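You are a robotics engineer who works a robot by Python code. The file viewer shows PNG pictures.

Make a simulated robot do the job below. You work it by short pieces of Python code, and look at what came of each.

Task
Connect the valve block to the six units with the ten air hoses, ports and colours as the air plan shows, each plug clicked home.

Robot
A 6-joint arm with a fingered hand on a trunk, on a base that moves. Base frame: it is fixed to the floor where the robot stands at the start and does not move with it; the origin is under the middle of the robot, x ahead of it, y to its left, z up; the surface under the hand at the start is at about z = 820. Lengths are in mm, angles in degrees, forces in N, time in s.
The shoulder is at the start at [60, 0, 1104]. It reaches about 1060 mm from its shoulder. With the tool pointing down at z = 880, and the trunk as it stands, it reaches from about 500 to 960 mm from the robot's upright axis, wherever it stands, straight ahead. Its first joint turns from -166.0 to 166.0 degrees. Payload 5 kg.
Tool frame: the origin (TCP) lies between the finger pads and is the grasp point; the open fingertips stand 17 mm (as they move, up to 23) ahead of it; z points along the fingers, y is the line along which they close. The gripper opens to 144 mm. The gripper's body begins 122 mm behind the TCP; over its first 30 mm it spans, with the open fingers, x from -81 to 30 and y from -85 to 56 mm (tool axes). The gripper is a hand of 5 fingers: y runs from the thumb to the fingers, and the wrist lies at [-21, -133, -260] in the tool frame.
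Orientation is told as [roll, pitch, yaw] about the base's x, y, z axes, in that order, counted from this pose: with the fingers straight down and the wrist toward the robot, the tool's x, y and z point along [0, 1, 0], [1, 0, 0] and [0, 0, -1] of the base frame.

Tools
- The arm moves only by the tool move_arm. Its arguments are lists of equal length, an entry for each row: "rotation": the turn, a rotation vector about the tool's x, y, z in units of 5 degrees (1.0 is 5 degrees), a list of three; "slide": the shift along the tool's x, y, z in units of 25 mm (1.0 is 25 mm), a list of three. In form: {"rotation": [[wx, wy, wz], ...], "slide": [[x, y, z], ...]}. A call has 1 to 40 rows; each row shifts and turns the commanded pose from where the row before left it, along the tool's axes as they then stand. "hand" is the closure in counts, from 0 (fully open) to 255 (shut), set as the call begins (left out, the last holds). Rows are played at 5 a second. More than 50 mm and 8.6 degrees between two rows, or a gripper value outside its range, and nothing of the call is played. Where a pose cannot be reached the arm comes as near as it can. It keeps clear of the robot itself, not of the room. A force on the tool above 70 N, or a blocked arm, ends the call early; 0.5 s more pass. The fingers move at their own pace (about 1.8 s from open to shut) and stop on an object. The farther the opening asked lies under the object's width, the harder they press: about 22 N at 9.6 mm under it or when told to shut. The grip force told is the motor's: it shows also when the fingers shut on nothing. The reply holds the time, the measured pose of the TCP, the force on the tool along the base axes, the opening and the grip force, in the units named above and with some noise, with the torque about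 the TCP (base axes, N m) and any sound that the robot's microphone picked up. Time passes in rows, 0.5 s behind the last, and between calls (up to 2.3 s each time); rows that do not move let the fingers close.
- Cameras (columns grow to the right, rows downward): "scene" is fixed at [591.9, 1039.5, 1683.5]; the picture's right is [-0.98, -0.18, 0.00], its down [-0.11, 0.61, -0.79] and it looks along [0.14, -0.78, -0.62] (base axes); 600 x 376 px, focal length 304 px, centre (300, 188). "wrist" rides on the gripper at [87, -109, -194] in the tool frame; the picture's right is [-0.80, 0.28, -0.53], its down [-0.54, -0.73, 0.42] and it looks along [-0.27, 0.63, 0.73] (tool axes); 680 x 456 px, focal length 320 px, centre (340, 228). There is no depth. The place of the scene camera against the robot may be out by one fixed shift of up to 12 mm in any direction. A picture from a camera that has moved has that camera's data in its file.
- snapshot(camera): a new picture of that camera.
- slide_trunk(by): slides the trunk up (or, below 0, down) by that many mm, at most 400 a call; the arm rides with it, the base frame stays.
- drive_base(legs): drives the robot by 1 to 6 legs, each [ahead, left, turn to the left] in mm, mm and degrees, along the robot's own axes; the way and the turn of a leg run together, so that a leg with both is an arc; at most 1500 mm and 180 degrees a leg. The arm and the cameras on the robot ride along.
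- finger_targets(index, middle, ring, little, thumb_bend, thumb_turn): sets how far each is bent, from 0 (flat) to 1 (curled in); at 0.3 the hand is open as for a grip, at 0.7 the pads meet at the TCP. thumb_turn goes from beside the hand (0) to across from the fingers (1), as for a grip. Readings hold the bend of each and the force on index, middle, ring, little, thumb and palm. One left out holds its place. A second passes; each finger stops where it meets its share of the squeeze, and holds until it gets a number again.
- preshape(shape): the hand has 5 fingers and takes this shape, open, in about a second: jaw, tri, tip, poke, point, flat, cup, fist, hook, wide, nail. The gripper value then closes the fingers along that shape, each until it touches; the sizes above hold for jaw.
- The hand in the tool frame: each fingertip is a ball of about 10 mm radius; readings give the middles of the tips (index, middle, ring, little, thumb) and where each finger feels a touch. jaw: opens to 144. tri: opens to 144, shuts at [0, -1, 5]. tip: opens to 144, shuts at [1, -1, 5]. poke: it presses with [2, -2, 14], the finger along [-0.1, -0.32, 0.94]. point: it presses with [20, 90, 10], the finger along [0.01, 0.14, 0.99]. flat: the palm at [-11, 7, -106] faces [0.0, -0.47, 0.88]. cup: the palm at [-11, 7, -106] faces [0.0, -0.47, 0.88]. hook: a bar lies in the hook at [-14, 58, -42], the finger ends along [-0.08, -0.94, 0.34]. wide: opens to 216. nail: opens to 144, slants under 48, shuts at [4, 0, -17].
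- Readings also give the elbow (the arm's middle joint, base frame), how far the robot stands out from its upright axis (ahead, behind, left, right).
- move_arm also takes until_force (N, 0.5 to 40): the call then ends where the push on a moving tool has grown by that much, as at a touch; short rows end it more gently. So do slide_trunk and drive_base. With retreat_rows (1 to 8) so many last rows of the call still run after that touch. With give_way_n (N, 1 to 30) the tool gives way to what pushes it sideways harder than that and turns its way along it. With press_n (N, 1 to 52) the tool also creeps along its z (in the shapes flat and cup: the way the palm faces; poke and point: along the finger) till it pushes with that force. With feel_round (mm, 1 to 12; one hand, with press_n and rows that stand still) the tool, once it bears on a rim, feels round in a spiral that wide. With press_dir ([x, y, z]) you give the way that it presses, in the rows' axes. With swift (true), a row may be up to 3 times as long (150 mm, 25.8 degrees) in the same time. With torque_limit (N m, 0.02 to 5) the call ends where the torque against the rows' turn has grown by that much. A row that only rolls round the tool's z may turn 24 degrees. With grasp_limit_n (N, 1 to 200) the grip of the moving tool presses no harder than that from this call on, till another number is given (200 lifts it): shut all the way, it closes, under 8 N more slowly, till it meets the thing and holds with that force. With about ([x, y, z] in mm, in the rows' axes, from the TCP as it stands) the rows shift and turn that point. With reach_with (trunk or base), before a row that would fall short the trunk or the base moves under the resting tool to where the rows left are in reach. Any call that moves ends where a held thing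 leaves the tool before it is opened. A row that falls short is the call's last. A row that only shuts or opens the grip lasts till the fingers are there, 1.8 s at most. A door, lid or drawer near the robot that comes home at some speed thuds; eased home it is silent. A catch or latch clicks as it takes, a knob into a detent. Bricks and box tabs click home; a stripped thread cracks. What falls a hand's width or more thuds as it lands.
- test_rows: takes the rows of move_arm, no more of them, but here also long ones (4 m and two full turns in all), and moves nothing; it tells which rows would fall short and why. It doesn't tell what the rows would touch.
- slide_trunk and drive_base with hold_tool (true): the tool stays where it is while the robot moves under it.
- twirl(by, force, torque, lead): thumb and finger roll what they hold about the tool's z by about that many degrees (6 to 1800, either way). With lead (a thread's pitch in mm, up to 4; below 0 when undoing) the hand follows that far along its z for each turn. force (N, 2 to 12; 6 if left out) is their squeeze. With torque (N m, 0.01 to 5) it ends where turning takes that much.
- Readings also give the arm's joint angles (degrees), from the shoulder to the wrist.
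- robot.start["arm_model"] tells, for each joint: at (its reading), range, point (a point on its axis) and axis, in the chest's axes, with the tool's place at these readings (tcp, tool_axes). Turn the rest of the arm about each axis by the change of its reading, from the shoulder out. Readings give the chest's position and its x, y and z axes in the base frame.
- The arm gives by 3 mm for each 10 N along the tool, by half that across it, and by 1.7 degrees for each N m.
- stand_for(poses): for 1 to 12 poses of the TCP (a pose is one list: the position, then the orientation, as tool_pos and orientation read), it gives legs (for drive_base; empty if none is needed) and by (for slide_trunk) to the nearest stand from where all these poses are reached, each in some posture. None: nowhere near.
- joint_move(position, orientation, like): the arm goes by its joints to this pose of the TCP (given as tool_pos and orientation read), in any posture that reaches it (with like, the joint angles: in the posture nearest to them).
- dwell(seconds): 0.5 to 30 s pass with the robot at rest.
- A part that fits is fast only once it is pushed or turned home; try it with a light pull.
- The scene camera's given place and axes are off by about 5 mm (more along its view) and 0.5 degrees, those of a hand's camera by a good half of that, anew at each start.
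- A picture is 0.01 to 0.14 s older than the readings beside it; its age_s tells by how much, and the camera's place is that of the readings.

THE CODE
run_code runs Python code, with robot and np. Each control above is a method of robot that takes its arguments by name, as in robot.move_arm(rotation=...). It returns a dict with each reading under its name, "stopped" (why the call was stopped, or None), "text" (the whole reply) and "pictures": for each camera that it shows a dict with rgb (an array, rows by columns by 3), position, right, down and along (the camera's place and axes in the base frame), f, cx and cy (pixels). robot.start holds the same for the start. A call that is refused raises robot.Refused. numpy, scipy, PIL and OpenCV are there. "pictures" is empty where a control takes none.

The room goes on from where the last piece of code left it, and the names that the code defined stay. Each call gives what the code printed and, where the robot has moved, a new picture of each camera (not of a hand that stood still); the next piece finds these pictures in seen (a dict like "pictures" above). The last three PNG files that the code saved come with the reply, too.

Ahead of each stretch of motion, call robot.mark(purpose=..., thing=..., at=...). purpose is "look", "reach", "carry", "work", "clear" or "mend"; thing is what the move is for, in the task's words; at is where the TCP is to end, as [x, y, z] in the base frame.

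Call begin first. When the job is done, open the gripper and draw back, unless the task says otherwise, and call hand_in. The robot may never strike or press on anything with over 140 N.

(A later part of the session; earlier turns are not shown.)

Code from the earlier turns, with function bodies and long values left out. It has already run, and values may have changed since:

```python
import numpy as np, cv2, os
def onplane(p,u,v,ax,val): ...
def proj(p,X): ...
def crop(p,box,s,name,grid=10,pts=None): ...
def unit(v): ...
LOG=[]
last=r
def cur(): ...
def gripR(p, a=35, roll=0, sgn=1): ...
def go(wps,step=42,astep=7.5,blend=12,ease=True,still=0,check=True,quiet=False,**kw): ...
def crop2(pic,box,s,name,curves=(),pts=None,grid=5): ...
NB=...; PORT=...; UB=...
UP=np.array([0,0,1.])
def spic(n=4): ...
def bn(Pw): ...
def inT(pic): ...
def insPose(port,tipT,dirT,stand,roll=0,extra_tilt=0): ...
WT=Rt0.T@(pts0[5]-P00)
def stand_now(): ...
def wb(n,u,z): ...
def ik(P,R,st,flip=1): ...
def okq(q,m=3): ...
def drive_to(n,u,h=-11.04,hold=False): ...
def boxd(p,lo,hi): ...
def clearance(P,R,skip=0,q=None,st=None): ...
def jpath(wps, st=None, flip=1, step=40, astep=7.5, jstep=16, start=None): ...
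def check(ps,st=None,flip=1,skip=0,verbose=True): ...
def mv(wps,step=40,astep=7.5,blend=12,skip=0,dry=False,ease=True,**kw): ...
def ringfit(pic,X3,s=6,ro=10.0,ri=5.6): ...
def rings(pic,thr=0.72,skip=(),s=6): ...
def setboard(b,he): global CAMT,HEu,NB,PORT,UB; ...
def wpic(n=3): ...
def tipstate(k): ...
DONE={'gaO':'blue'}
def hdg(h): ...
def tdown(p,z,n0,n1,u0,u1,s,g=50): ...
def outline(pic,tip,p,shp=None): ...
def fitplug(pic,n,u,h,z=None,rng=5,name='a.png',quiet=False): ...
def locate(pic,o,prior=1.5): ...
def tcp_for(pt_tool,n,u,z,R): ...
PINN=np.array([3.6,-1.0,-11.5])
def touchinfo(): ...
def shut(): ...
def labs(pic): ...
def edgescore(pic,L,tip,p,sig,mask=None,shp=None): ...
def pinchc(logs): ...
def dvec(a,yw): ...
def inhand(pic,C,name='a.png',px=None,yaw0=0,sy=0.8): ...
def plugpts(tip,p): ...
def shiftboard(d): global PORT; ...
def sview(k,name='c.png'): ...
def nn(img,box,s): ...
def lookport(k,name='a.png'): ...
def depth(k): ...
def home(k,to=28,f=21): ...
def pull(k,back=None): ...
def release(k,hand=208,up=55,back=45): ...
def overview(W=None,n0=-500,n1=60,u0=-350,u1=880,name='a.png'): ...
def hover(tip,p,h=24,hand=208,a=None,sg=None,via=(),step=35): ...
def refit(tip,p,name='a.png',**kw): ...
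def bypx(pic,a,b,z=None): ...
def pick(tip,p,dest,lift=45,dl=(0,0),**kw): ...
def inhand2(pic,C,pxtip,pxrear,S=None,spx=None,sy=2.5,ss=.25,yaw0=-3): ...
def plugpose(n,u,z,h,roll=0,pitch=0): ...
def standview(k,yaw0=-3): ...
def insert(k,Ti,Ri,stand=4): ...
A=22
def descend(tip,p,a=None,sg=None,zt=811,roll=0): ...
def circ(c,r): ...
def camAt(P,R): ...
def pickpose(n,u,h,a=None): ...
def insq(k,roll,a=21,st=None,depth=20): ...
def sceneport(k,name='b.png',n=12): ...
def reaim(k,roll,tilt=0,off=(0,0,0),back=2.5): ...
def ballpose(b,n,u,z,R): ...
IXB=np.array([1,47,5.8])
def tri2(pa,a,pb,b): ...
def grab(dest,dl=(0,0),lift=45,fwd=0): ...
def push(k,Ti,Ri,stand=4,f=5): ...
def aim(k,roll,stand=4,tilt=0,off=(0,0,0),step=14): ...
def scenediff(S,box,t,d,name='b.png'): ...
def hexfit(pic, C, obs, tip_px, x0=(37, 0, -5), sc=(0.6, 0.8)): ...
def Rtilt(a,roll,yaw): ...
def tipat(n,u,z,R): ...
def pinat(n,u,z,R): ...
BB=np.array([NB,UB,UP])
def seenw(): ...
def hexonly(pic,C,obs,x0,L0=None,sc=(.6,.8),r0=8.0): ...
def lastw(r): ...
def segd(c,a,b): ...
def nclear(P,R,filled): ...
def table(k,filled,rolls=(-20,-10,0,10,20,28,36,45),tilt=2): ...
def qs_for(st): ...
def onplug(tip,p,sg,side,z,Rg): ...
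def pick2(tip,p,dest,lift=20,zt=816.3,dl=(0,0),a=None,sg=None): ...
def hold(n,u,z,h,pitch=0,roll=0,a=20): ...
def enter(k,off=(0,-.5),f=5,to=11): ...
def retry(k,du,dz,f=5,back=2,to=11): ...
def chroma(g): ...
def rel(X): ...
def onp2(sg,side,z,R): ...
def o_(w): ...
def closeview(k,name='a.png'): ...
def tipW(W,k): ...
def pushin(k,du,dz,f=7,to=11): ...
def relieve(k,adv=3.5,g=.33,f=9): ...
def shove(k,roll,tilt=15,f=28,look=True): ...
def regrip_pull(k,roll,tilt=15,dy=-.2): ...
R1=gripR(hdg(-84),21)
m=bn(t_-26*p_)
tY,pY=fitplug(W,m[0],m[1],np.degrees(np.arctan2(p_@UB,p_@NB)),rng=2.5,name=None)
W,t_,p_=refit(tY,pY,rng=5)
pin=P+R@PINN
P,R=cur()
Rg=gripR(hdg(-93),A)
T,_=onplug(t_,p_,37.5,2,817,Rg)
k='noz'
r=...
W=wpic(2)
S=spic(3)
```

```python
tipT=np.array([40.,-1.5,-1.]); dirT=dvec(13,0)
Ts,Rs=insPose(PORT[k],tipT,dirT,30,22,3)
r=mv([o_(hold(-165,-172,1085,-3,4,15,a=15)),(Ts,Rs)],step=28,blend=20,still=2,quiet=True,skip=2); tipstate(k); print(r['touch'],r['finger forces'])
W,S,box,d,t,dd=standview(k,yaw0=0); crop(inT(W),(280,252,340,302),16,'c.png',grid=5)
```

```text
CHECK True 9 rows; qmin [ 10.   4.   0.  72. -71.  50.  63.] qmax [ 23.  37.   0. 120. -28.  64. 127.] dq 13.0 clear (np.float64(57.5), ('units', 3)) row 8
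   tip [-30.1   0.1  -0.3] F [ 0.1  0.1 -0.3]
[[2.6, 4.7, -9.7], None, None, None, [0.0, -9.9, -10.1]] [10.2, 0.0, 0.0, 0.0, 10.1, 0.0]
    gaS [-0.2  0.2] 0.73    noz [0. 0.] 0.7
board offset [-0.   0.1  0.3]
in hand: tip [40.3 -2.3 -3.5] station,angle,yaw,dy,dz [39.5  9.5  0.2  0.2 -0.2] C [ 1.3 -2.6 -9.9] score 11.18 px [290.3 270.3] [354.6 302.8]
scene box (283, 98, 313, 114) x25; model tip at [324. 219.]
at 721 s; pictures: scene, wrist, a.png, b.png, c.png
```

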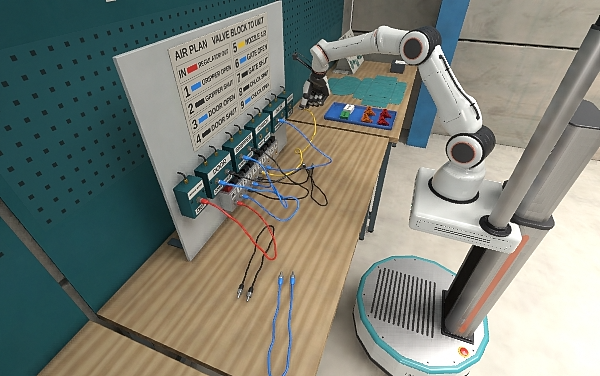

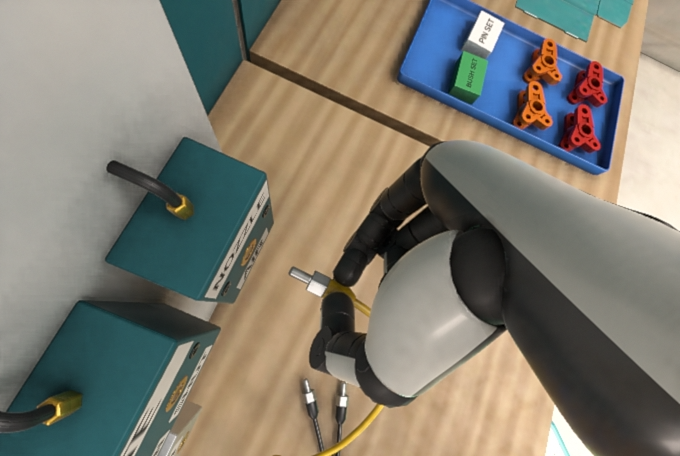

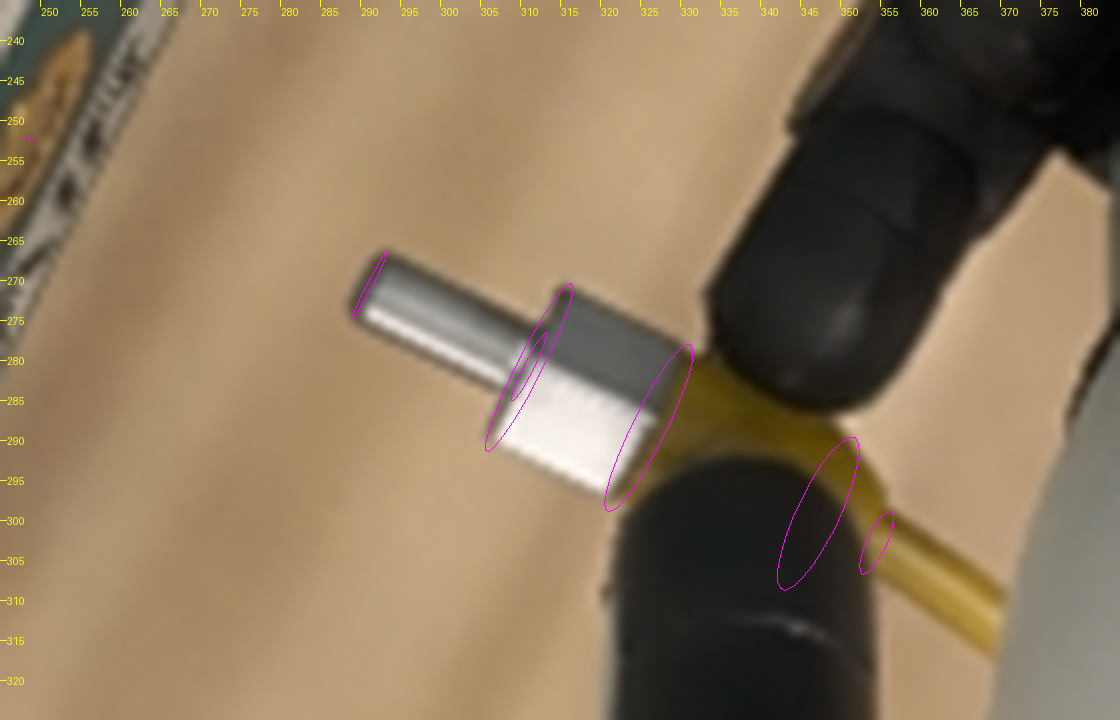

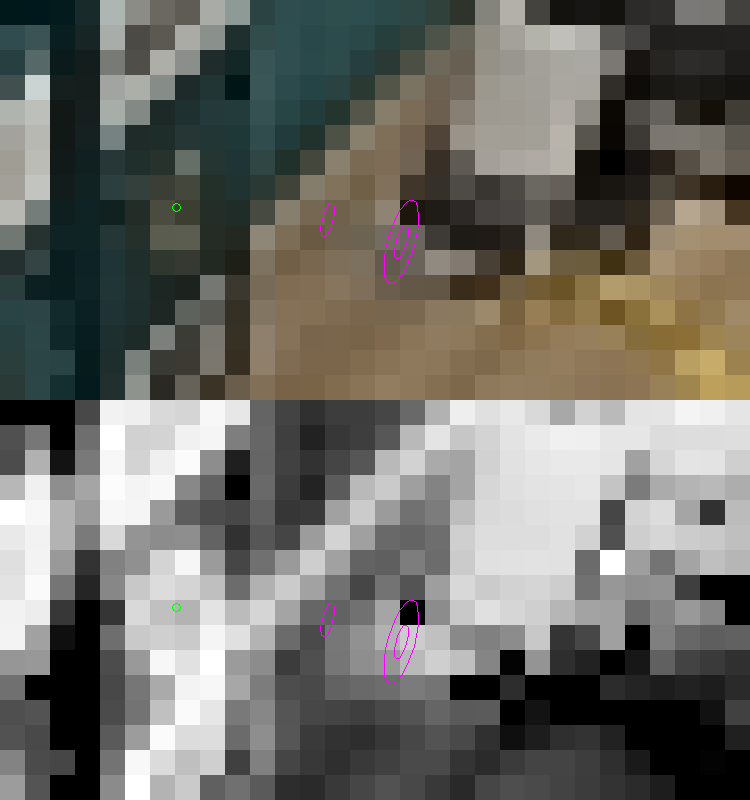

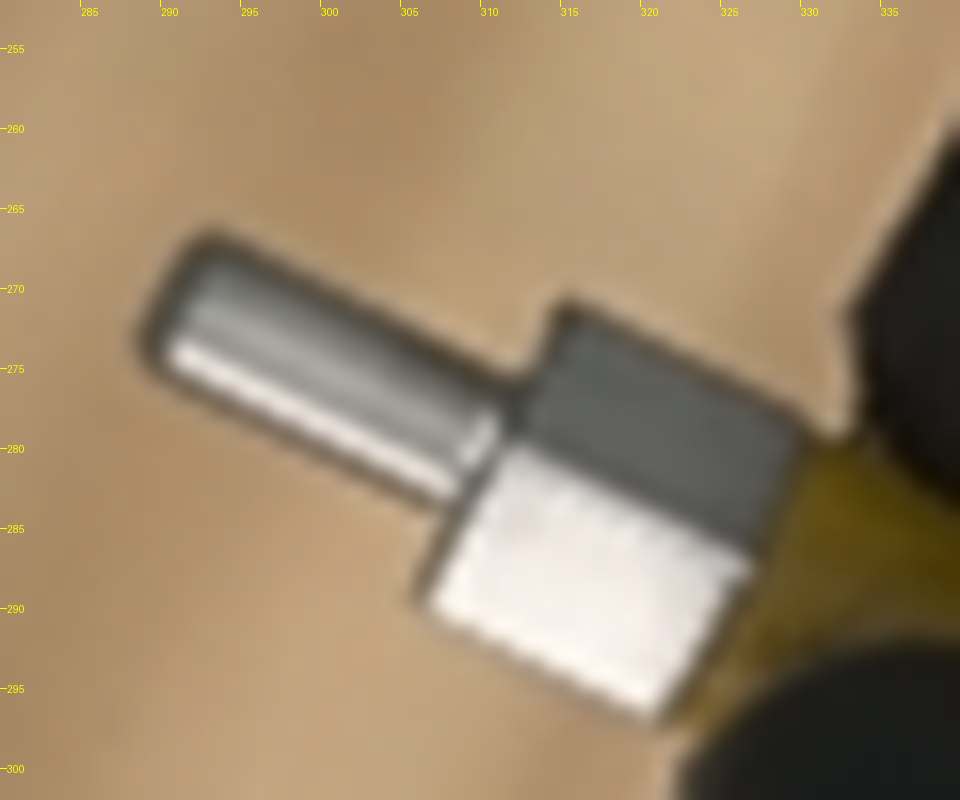

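```python
los=unit(np.array(inT(W)['position'])-t); tipT=t-2.5*los; dirT=dvec(12.7,2); print(tipT)
Ti,Ri=aim(k,22,5,3,(0,0,-.8)); W=closeview(k); print(tipW(W,k)); S=sceneport(k,n=8)
```

```text
[39.77 -1.09 -1.37]
clear at depth (np.float64(7.5), ('units', 3))
   tip [-3.4  0.6  0.8] F [ 0.3 -0.6 -0.1]
[-4.55  1.39  0.5 ]
at 722 s; pictures: scene, wrist, a.png, b.png
```

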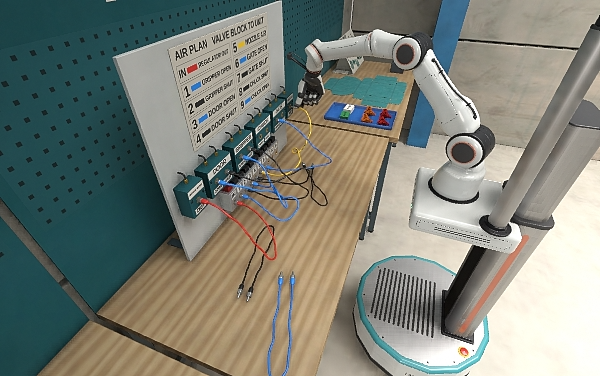

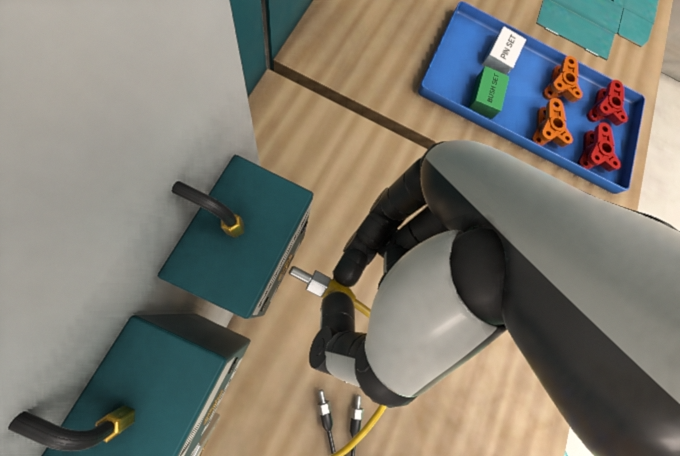

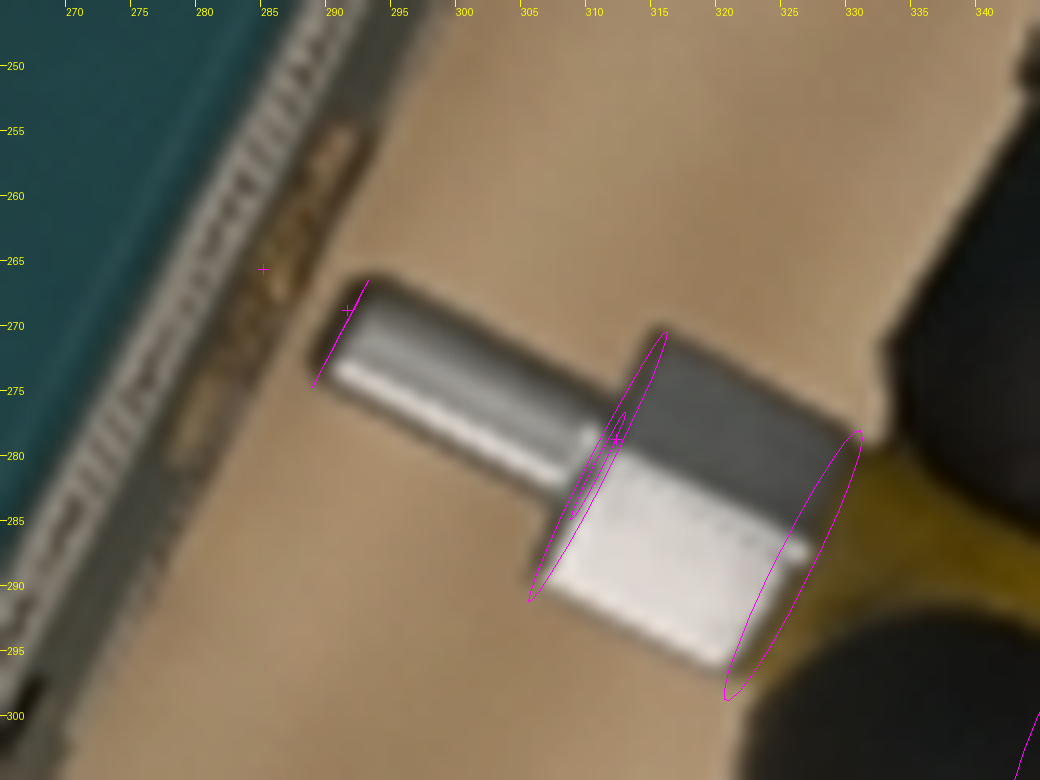

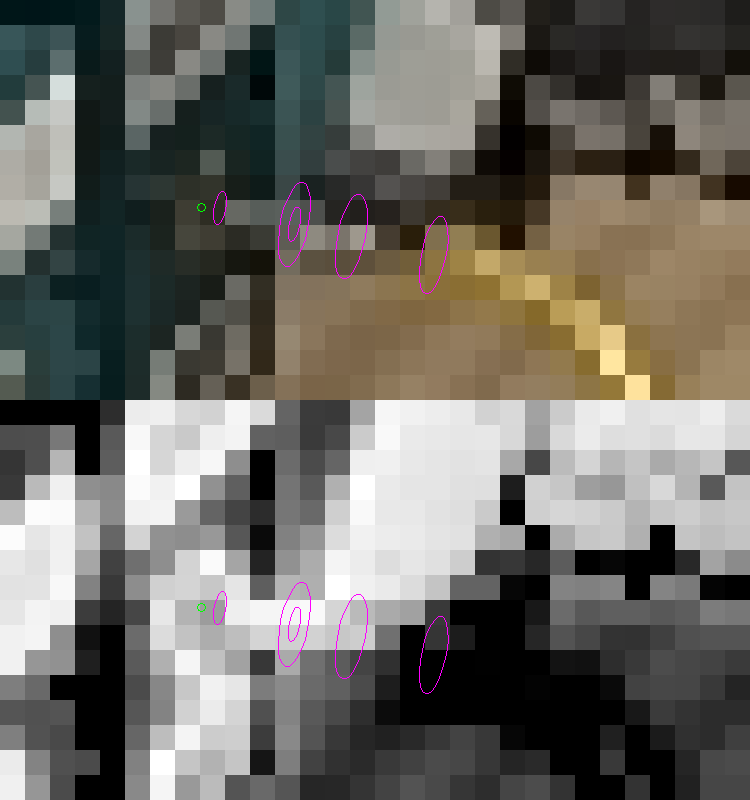

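```python
if pushin(k,-.2,-1.1,to=13):
    P,R=cur(); F=BB@np.array(last['force']); e=.33*F[1]*UB+(.33*(F[2]+.4)+.7)*UP
    dd_=depth(k)-0.43*F[0]
    r=go([(P+e+3*NB,R),(P+e+(28.5-dd_)*NB,R)],step=2.2,blend=0,ease=False,until_force=24,quiet=True); tipstate(k); print(r['finger forces'],r['touch'])
```

```text
>> stopped in row 7: the force on the tool changed by as much as was asked; the commanded pose now lies on the row's line, as far along as the tool got
   tip [ 7.   0.5 -2.1] F [ 0.9 -0.8 -3. ]
   >> stopped in row 10: the force on the tool changed by as much as was asked; the commanded pose now lies on the row's line, as far along as the tool got
   tip [16.9 -2.4 -2.1] F [-11.6   0.8   0.1]
[36.4, 0.0, 0.0, 0.0, 27.1, 0.0] [[16.9, 3.5, -6.9], None, None, None, [7.0, -10.0, -10.8]]
at 727 s; pictures: scene, wrist
```

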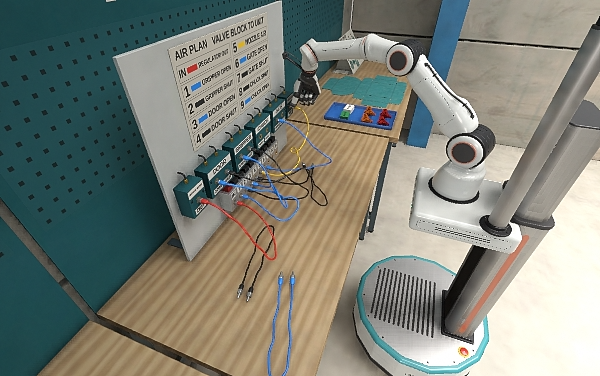

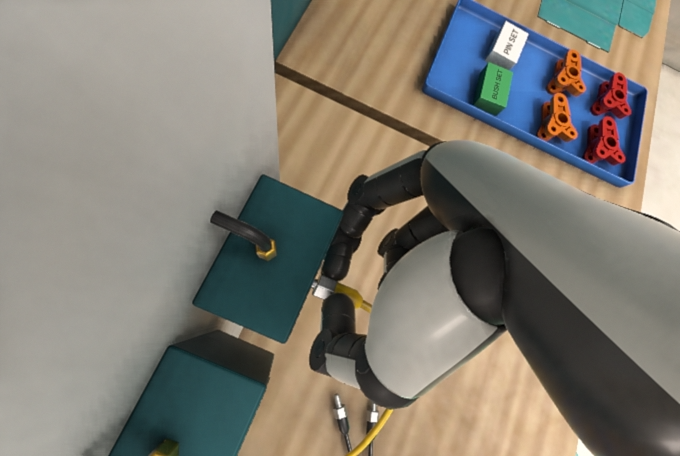

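```python
W=wpic(2); crop2(inT(W),(270,170,400,340),6,'a.png',pts=[proj(W,PORT[k]-s*NB) for s in (0,12,35)],grid=10)
print(last['text']); print(LOG[-2]['text']); S=sceneport(k,n=8)
```

```text
clock: 726.7
tool_pos: [857.6, -305.0, 1057.2]
orientation: [16.2, 22.4, -100.5]
force: [-11.2, 3.0, 0.1]
wrist_torque: [0.24, 0.08, -0.82]
grip_width: 6.0
gripper_force: 21.8
shape: nail
bend: [0.74, 1.0, 1.0, 1.0, 0.51, 1.0]
finger forces: [36.4, 0.0, 0.0, 0.0, 27.1, 0.0]
fingertips: [[14.1, 11.8, -13.9], [-12.3, -2.7, -82.4], [-36.0, -5.9, -92.3], [-53.5, -8.0, -100.9], [2.0, -16.6, -18.0]]
touch: [[16.9, 3.5, -6.9], -, -, -, [7.0, -10.0, -10.8]]
joint angles: [22.1, 45.7, 0.0, 57.7, -29.6, 69.2, 60.5]
elbow: [428.9, -35.3, 1392.8]
joints allow a turn about the tool's z of: [20.0, -40.0]
trunk travel left (down, up): [-582.0, 8.0]
robot x, y, heading: [136.3, 125.7, -10.9]
stands out: [835.0, 319.0, 319.0, 390.0]
chest position: [133.8, 128.6, 1171.5]
chest axes: [[0.9817, -0.1906, -0.0007], [0.1906, 0.9817, 0.0005], [0.0006, -0.0006, 1.0]]
stopped in row 10: the force on the tool changed by as much as was asked; the commanded pose now lies on the row's line, as far along as the tool got
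clock: 724.2
tool_pos: [848.2, -301.5, 1056.9]
orientation: [16.7, 22.0, -98.5]
force: [0.7, -0.9, -3.0]
wrist_torque: [0.04, 0.09, -0.07]
grip_width: 4.9
gripper_force: 19.6
shape: nail
bend: [0.74, 1.0, 1.0, 1.0, 0.53, 1.0]
finger forces: [19.0, 0.0, 0.0, 0.1, 17.3, 0.0]
fingertips: [[5.5, 12.2, -14.7], [-12.3, -2.7, -82.4], [-36.0, -5.9, -92.3], [-53.5, -8.0, -100.9], [4.9, -16.0, -18.1]]
touch: [[7.7, 6.7, -7.7], -, -, -, [5.1, -8.5, -8.7]]
joint angles: [22.4, 42.9, 0.0, 62.5, -28.3, 65.7, 60.0]
elbow: [417.4, -31.4, 1407.5]
joints allow a turn about the tool's z of: [30.0, -40.0]
trunk travel left (down, up): [-582.0, 8.0]
robot x, y, heading: [136.2, 125.8, -10.9]
stands out: [822.0, 319.0, 319.0, 389.0]
chest position: [136.7, 128.2, 1172.2]
chest axes: [[0.9817, -0.1905, -0.0017], [0.1905, 0.9817, 0.0006], [0.0016, -0.0009, 1.0]]
stopped in row 7: the force on the tool changed by as much as was asked; the commanded pose now lies on the row's line, as far along as the tool got
at 727 s; pictures: a.png, b.png
```

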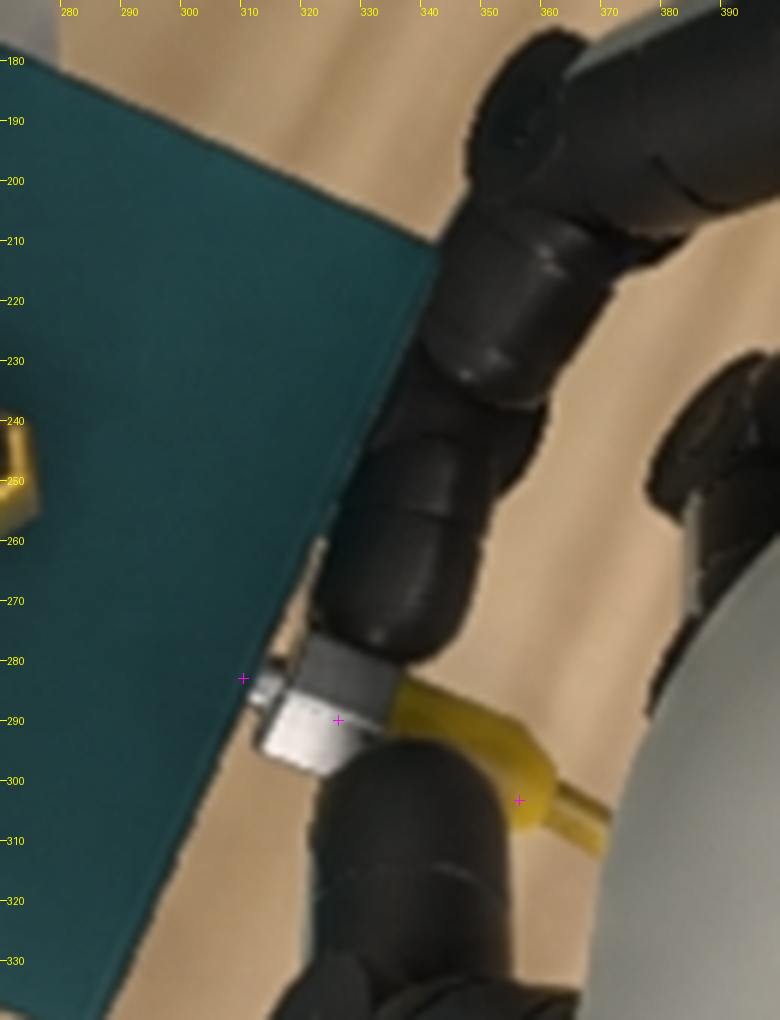

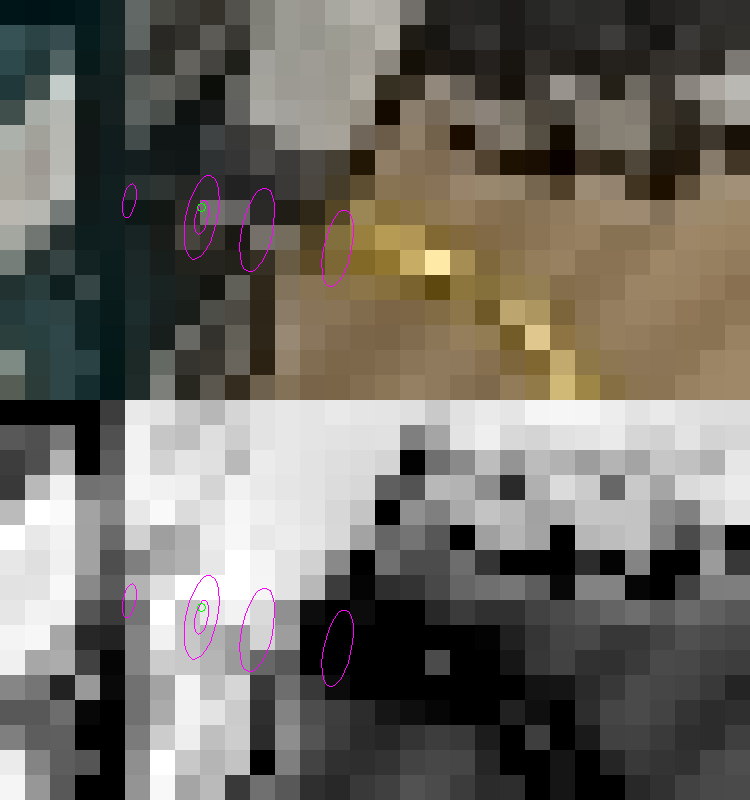

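```python
P,R=cur(); r=go([(P-5*NB,R)],step=2.5,blend=0,ease=False,hand=215,still=1,quiet=True); print(r['grip_width'],r['finger forces'],BB@r['force'],r['fingertips'][0])
Rb=gripR(NB,16,22); Tb=PORT[k]-45*NB-Rb@np.array([4,-.3,-12.])
r=go([(Tb,Rb)],step=9,blend=0,quiet=True); print(r['grip_width'],r['finger forces'],BB@r['force'],r['fingertips'][0])
W=wpic(2); crop2(inT(W),(225,205,385,355),6,'a.png',pts=[proj(W,PORT[k]-s*NB) for s in (0,12,35)],grid=10)
```

```text
22.9 [0.1, 0.1, 0.1, 0.0, 0.0, 0.1] [-0.51  0.51  0.4 ] [3.7, 22.1, -16.7]
23.0 [0.0, 0.0, 0.0, 0.1, 0.0, 0.0] [-0.41  0.02 -0.4 ] [3.7, 22.1, -16.7]
at 730 s; pictures: scene, wrist, a.png
```

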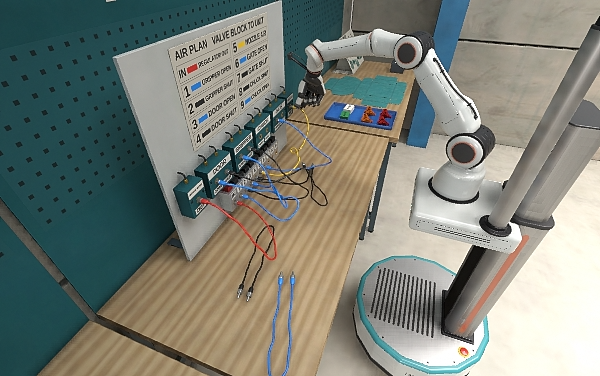

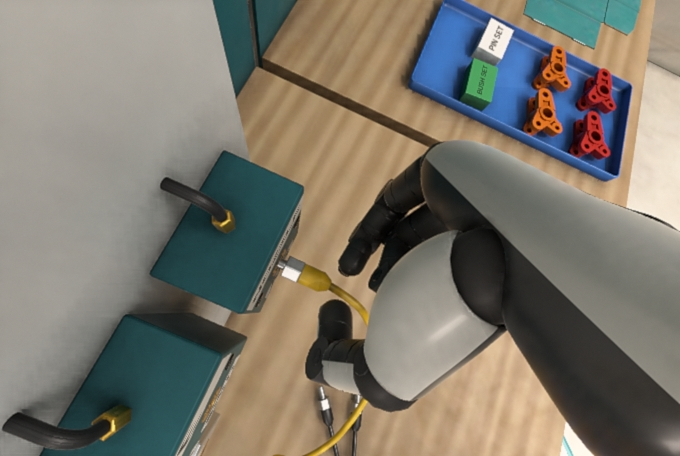

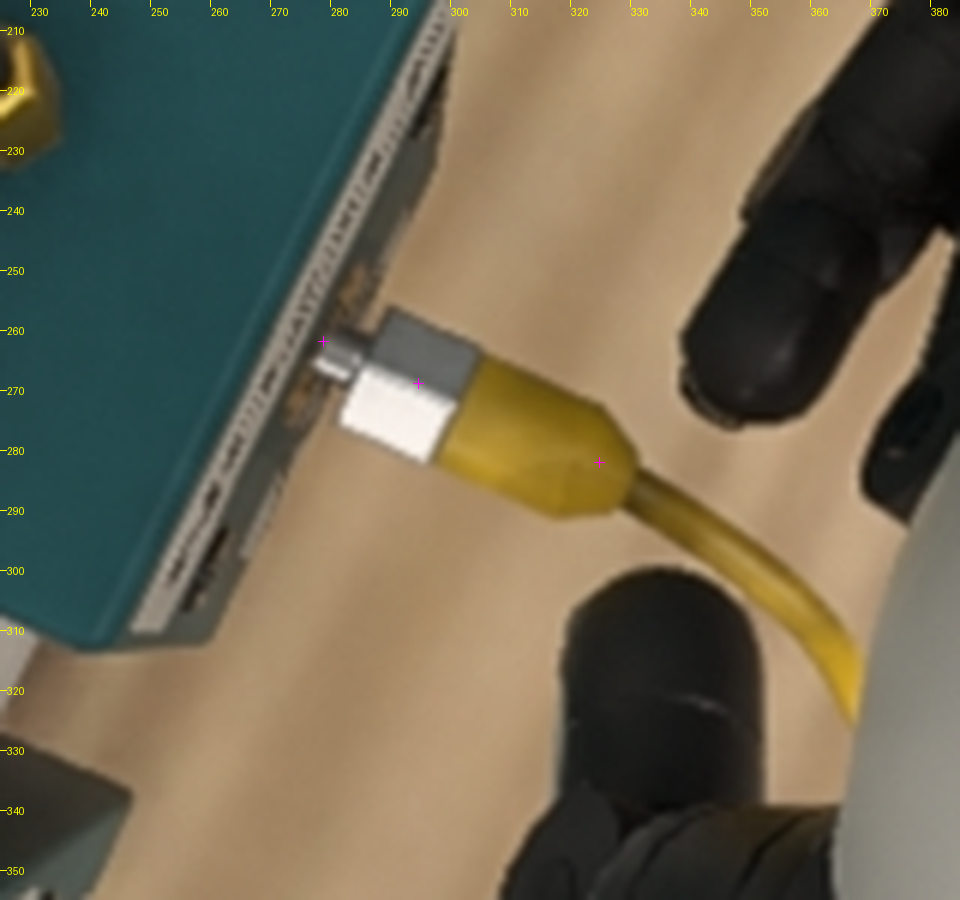

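```python
P,R=cur(); r=go([(P+.05*NB,R)],blend=0,hand=255,still=2,quiet=True); print(r['grip_width'],r['finger forces'],r.get('touch'),BB@r['force'])
P,R=cur(); r=go([(P+21*NB,R)],step=2.4,blend=0,ease=False,until_force=28,quiet=True); print(BB@r['force'],(cur()[0]-P)@NB,r['finger forces'],r['touch'])
if 'snap' in r['text'] and regrip_pull(k,22,16):
    wp=release(k,up=50,back=75); r=go(wp,step=22,quiet=True); print(bn(cur()[0]),r['force'])
    W=wpic(); S=overview(u0=-450,u1=800); crop(S,(240,100,360,240),7,'b.png',grid=10)
```

```text
0.0 [0.7, 0.0, 0.0, 0.1, 0.0, 0.1] [[11.4, 3.2, -10.6], None, None, None, None] [-0.11 -1.04  0.2 ]
   >> heard: snap ; stopped in row 9: the force on the tool changed by as much as was asked; the commanded pose now lies on the row's line, as far along as the tool got
[-12.58  -0.79  -0.2 ] 6.757048170346898 [8.8, 0.1, 0.0, 0.0, 9.2, 0.0] [[10.4, 1.8, -7.1], None, None, None, [8.3, -5.7, -6.4]]
23.1 [ 0.73 -0.06 -0.3 ]
7.4 [8.2, 0.1, 0.0, 0.0, 5.6, 0.1] [[3.5, 7.1, -10.0], None, None, None, [0.1, -7.3, -9.2]] [-1.35 -1.99  0.7 ]
   tip [13.3  0.6  1.4] F [ 6.6 -2.8  0. ]
   pull holds 6.6
   open 14.6 [0.1, 0.0, 0.1, 0.0, 0.1, 0.0] [-0.5, 0.0, -1.2]
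[-103.74 -195.32 1105.2 ] [-0.5, 0.5, 0.5]
at 744 s; pictures: scene, wrist, a.png, b.png
```

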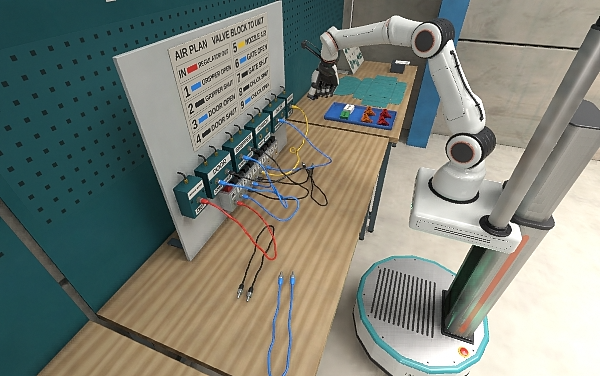

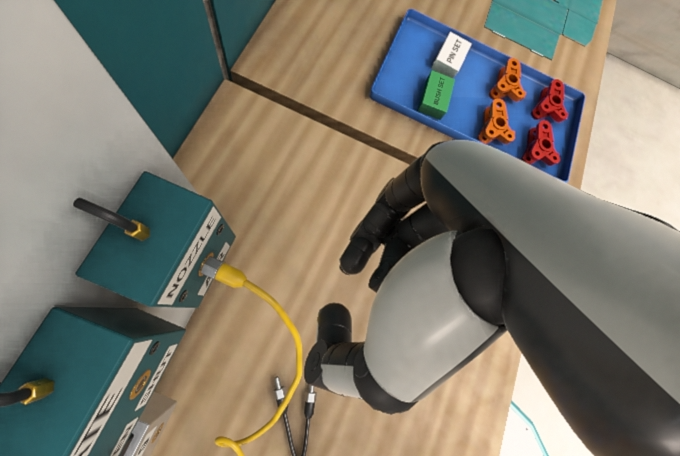

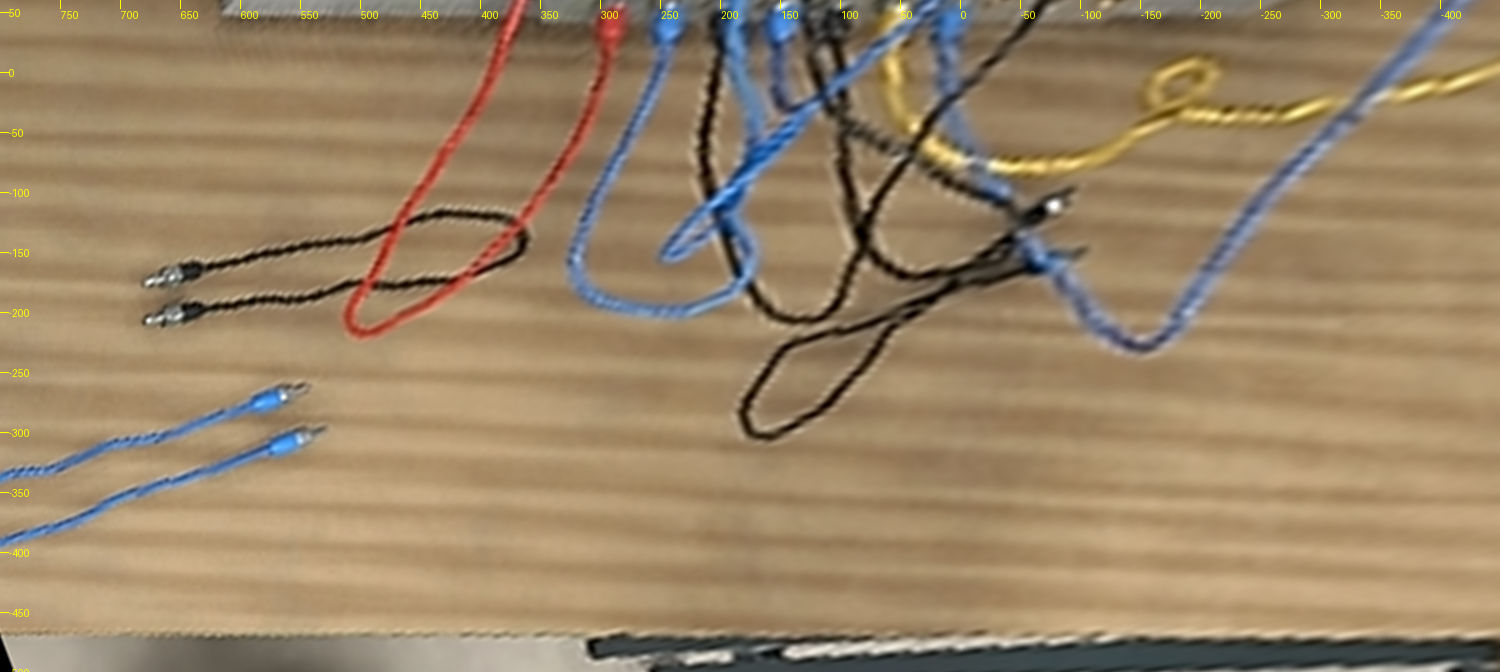

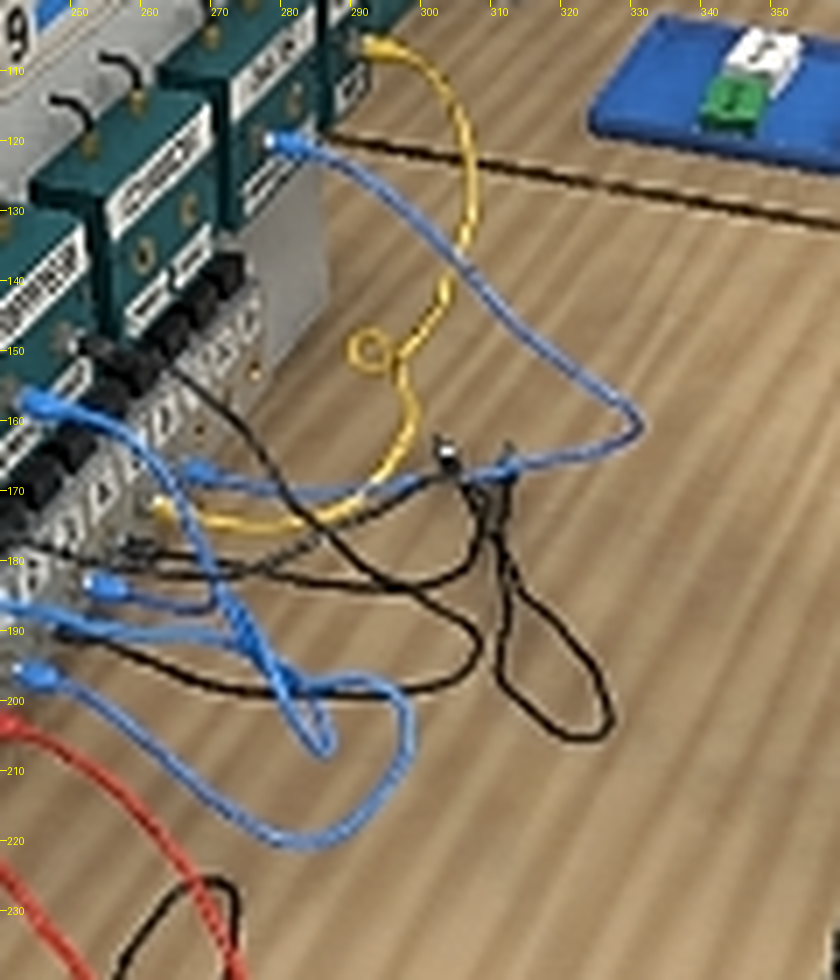

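```python
print('curl',tri2(S,(292.5,150),W,(222,442)),tri2(S,(297,151),W,(238,444)))
for px in [(285,174.5),(292,170.5),(297,165),(299,159)]:
    print(px,[bn(onplane(S,*px,2,z)).round(0).tolist() for z in (885,900,915)])
tdown(W,825,-330,0,-260,0,3.5).save('a.png')
print([ (px,bn(onplane(S,*px,2,824)).round(0)) for px in [(323,206),(311,196),(327,201),(319,196)]])
```

```text
curl (array([-72., -22., 933.]), np.float64(4.2)) (array([-91., -26., 930.]), np.float64(8.4))
(285, 174.5) [[-90.0, 107.0, 885.0], [-99.0, 126.0, 900.0], [-107.0, 144.0, 915.0]]
(292, 170.5) [[-108.0, 68.0, 885.0], [-116.0, 87.0, 900.0], [-124.0, 107.0, 915.0]]
(297, 165) [[-113.0, 19.0, 885.0], [-121.0, 39.0, 900.0], [-129.0, 60.0, 915.0]]
(299, 159) [[-103.0, -31.0, 885.0], [-111.0, -10.0, 900.0], [-120.0, 11.0, 915.0]]
[((323, 206), array([-292.,  180.,  824.])), ((311, 196), array([-224.,  136.,  824.])), ((327, 201), array([-298.,  143.,  824.])), ((319, 196), array([-256.,  124.,  824.]))]
at 744 s; pictures: a.png
```

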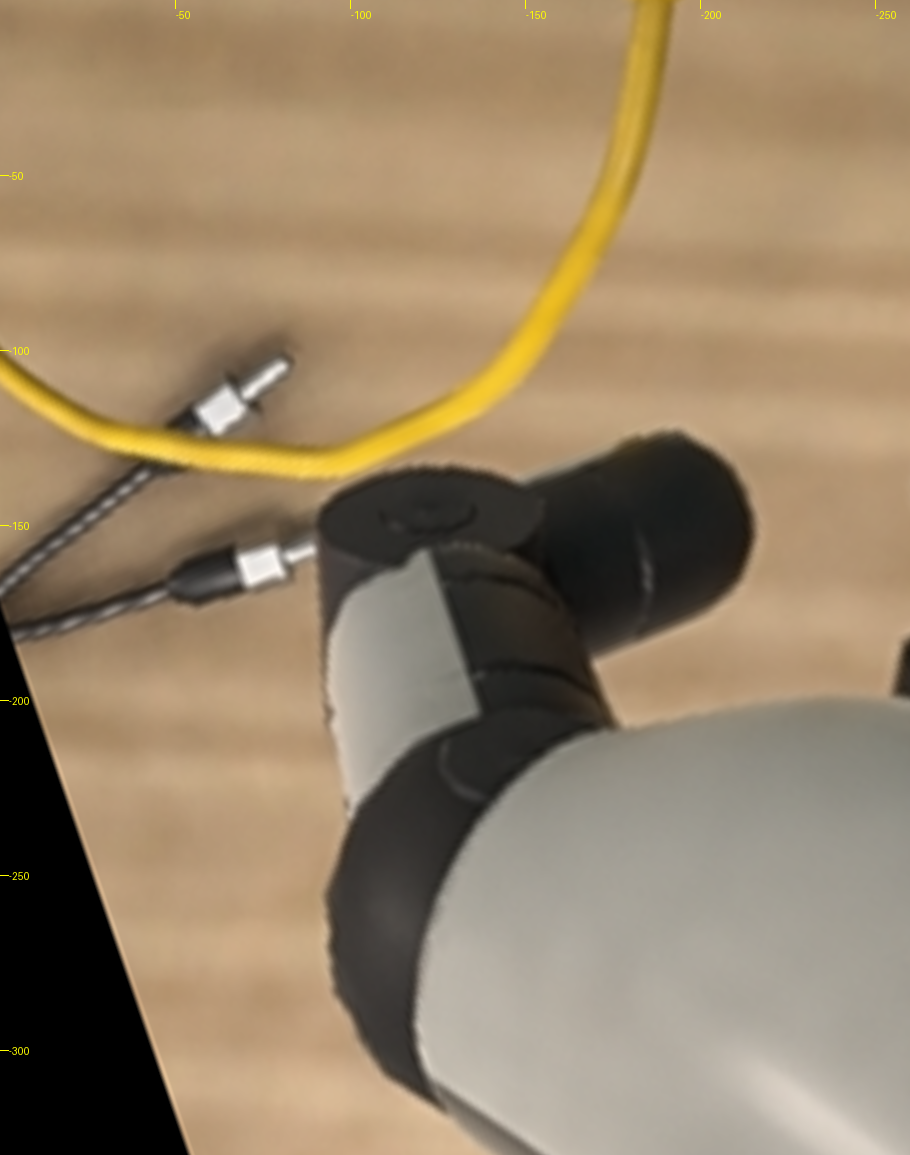

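```python
COL='black'
ex=[l for l in LOG if l.get('shape')=='nail' and 65<l['grip_width']<85]
for l in ex[-3:]: print(l['clock'],l['grip_width'],l['fingertips'],l['tool_pos'][2],l['orientation'])
st=stand_now()
for (n,u,h,a) in [(-272,155,0,8),(-380,180,-5,4),(-385,0,-15,4),(-385,-100,-15,4),(-388,-440,-15,8)]:
    R_=gripR(hdg(h),a,10); T,_=ballpose(IXB,n,u,831,R_); q=ik(T,R_,st); print(n,u,q.round(0),bn(T+R_@WT).round(0),bn(T+R_@[1,-47,3]).round(0))
```

```text
89.9 71.5 [[-0.3, 45.7, 5.4], [-13.0, -5.2, -66.7], [-34.8, -10.2, -78.9], [-52.4, -12.8, -87.2], [0.7, -47.7, 3.4]] 932.1 [21.7, 0.1, -0.7]
254.6 73.8 [[1.2, 47.3, 5.9], [-12.6, -4.9, -66.4], [-36.0, -10.1, -78.6], [-51.3, -11.9, -88.2], [0.8, -49.1, 5.3]] 867.5 [20.2, 8.5, 22.2]
259.0 72.7 [[1.2, 47.3, 5.9], [-12.6, -4.9, -66.4], [-36.0, -10.1, -78.6], [-51.3, -11.9, -88.2], [-0.4, -47.2, 5.6]] 845.6 [20.2, 8.1, 22.2]
-272 155 [-23.  31.   0. 119. -56.  51. 138.] [-331.  287. 1119.] [-272.  247.  850.]
-380 180 [-31.  25.   0. 129. -48.  53. 142.] [-409.  315. 1122.] [-372.  272.  850.]
-385 0 [ -5.  22.   0. 135. -57.  45. 140.] [-390.  138. 1122.] [-361.   89.  850.]
-385 -100 [ 11.  23.   0. 134. -65.  40. 134.] [-390.   38. 1122.] [-361.  -11.  850.]
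-388 -440 [ 50.  39.   0. 104. -58.  27.  97.] [-411. -297. 1119.] [-365. -351.  850.]
at 744 s; pictures: none, as the robot has not moved
```

```python
R1=gripR(hdg(35),8,10); T1,_=ballpose(IXB,-272,152,831,R1)
robot.mark(purpose='reach',thing='black hose lying under the loops',at=T1.round().tolist())
r=mv([(wb(-250,-40,1090),gripR(hdg(10),14,15),'o'),(ballpose(IXB,-300,140,950,R1)[0],R1,'o'),ballpose(IXB,-275,152,862,R1)],step=38,blend=25,still=1,quiet=True,hand=125); print(r['fingertips'],r['force'])
W=wpic(); P,R=cur(); b=P+R@np.array(r['fingertips'][0]); print(bn(b)); tdown(W,823.5,-400,-100,-120,300,3).save('a.png'); S=spic(3); crop(S,(280,150,360,230),10,'b.png')
```

```text
CHECK True 16 rows; qmin [-18.  -2.   0.  81. -72.  31.  60.] qmax [ 25.  27.   0. 137. -28.  63. 127.] dq 10.0 clear (np.float64(59.9), ('table', 0)) row 15
[[0.6, 47.4, 5.9], [-11.8, -4.9, -67.6], [-35.0, -10.3, -79.0], [-51.0, -12.5, -88.3], [0.0, -48.1, 3.8]] [-0.1, -0.2, 0.1]
[-272.86  152.01  864.7 ]
at 748 s; pictures: scene, wrist, a.png, b.png
```

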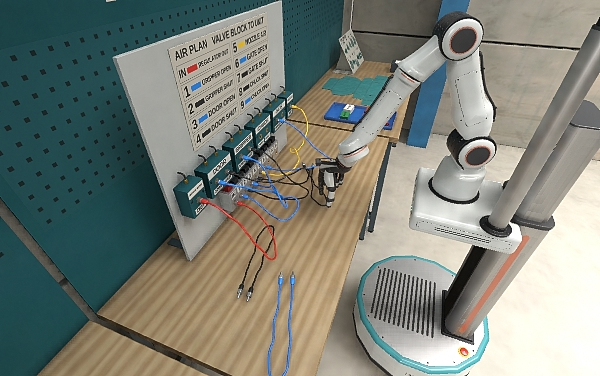

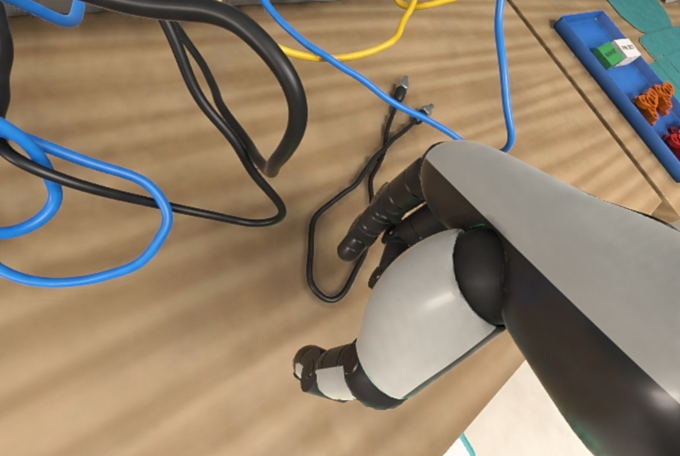

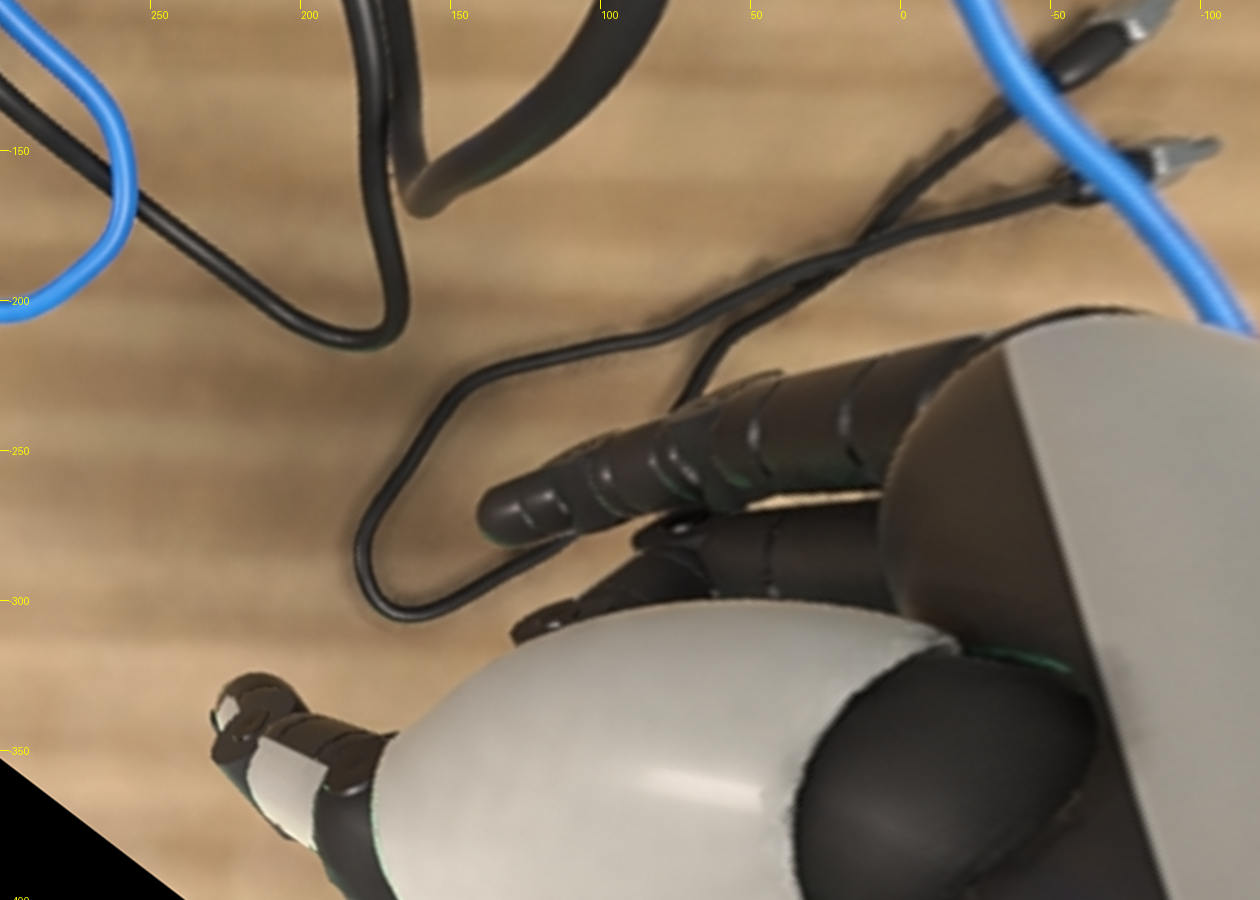

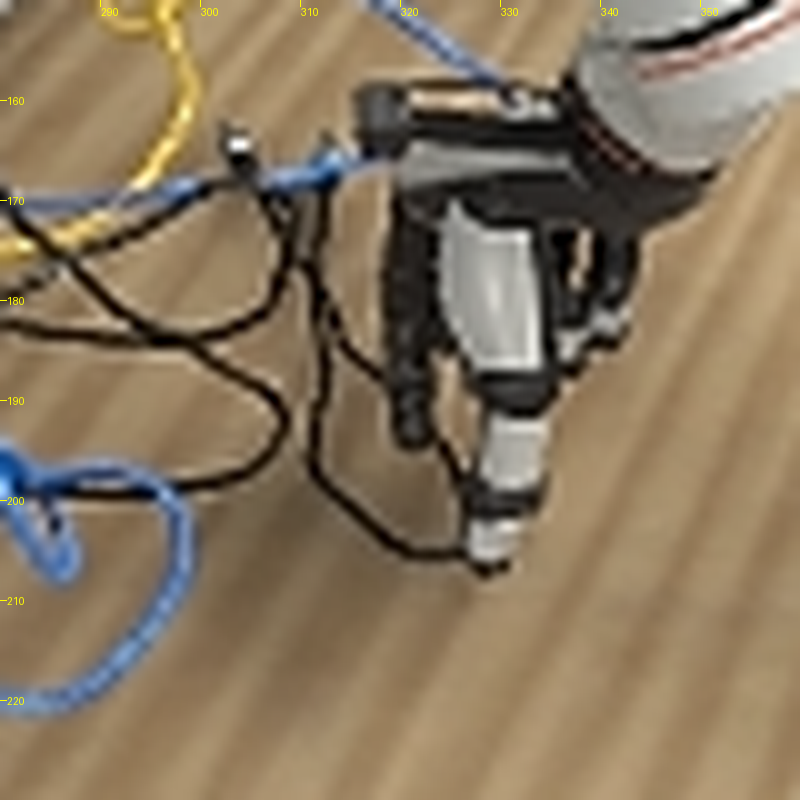

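```python
IX2=np.array([.8,47.4,5.9])
r=go([ballpose(IX2,-275,153,838,R1)],step=12,blend=0,ease=False,quiet=True)
r=go([ballpose(IX2,-275,153,828,R1)],step=4,blend=0,ease=False,until_force=2,quiet=True); P,R=cur(); zb=(P+R@IX2)[2]; print(zb,r['finger forces'],r['force'])
zb=max(zb,829.5)+1.0
robot.mark(purpose='work',thing='draw the black hose out from under the loops',at=ballpose(IX2,-390,-400,zb,gripR(hdg(-10),8,10))[0].round().tolist())
def bp(n,u,h,a=6): return ballpose(IX2,n,u,zb,gripR(hdg(h),a,10))
r=mv([bp(-330,185,25),bp(-385,190,10),bp(-395,130,0,4),bp(-392,-20,-12,4),bp(-390,-200,-12,5)],step=24,blend=14,quiet=True,skip=1); P,R=cur(); print((P+R@IX2)[2],r['finger forces'],r['force'])
S=spic(3); tdown(S,824,-480,0,-450,400,1.7).save('a.png')
```

```text
>> stopped in row 3: the force on the tool changed by as much as was asked; the commanded pose now lies on the row's line, as far along as the tool got
831.4518774521022 [0.2, 0.1, 0.0, 0.0, 0.0, 0.1] [0.2, 0.3, 0.1]
CHECK True 22 rows; qmin [-33.  20.   0. 131. -76.  31. 128.] qmax [ 26.  24.   0. 139. -55.  46. 145.] dq 5.0 clear (np.float64(33.1), ('table', 1)) row 0
834.7285117889635 [0.0, 0.0, 0.0, 0.0, 0.0, 0.0] [1.4, 4.0, 8.4]
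at 755 s; pictures: scene, wrist, a.png
```

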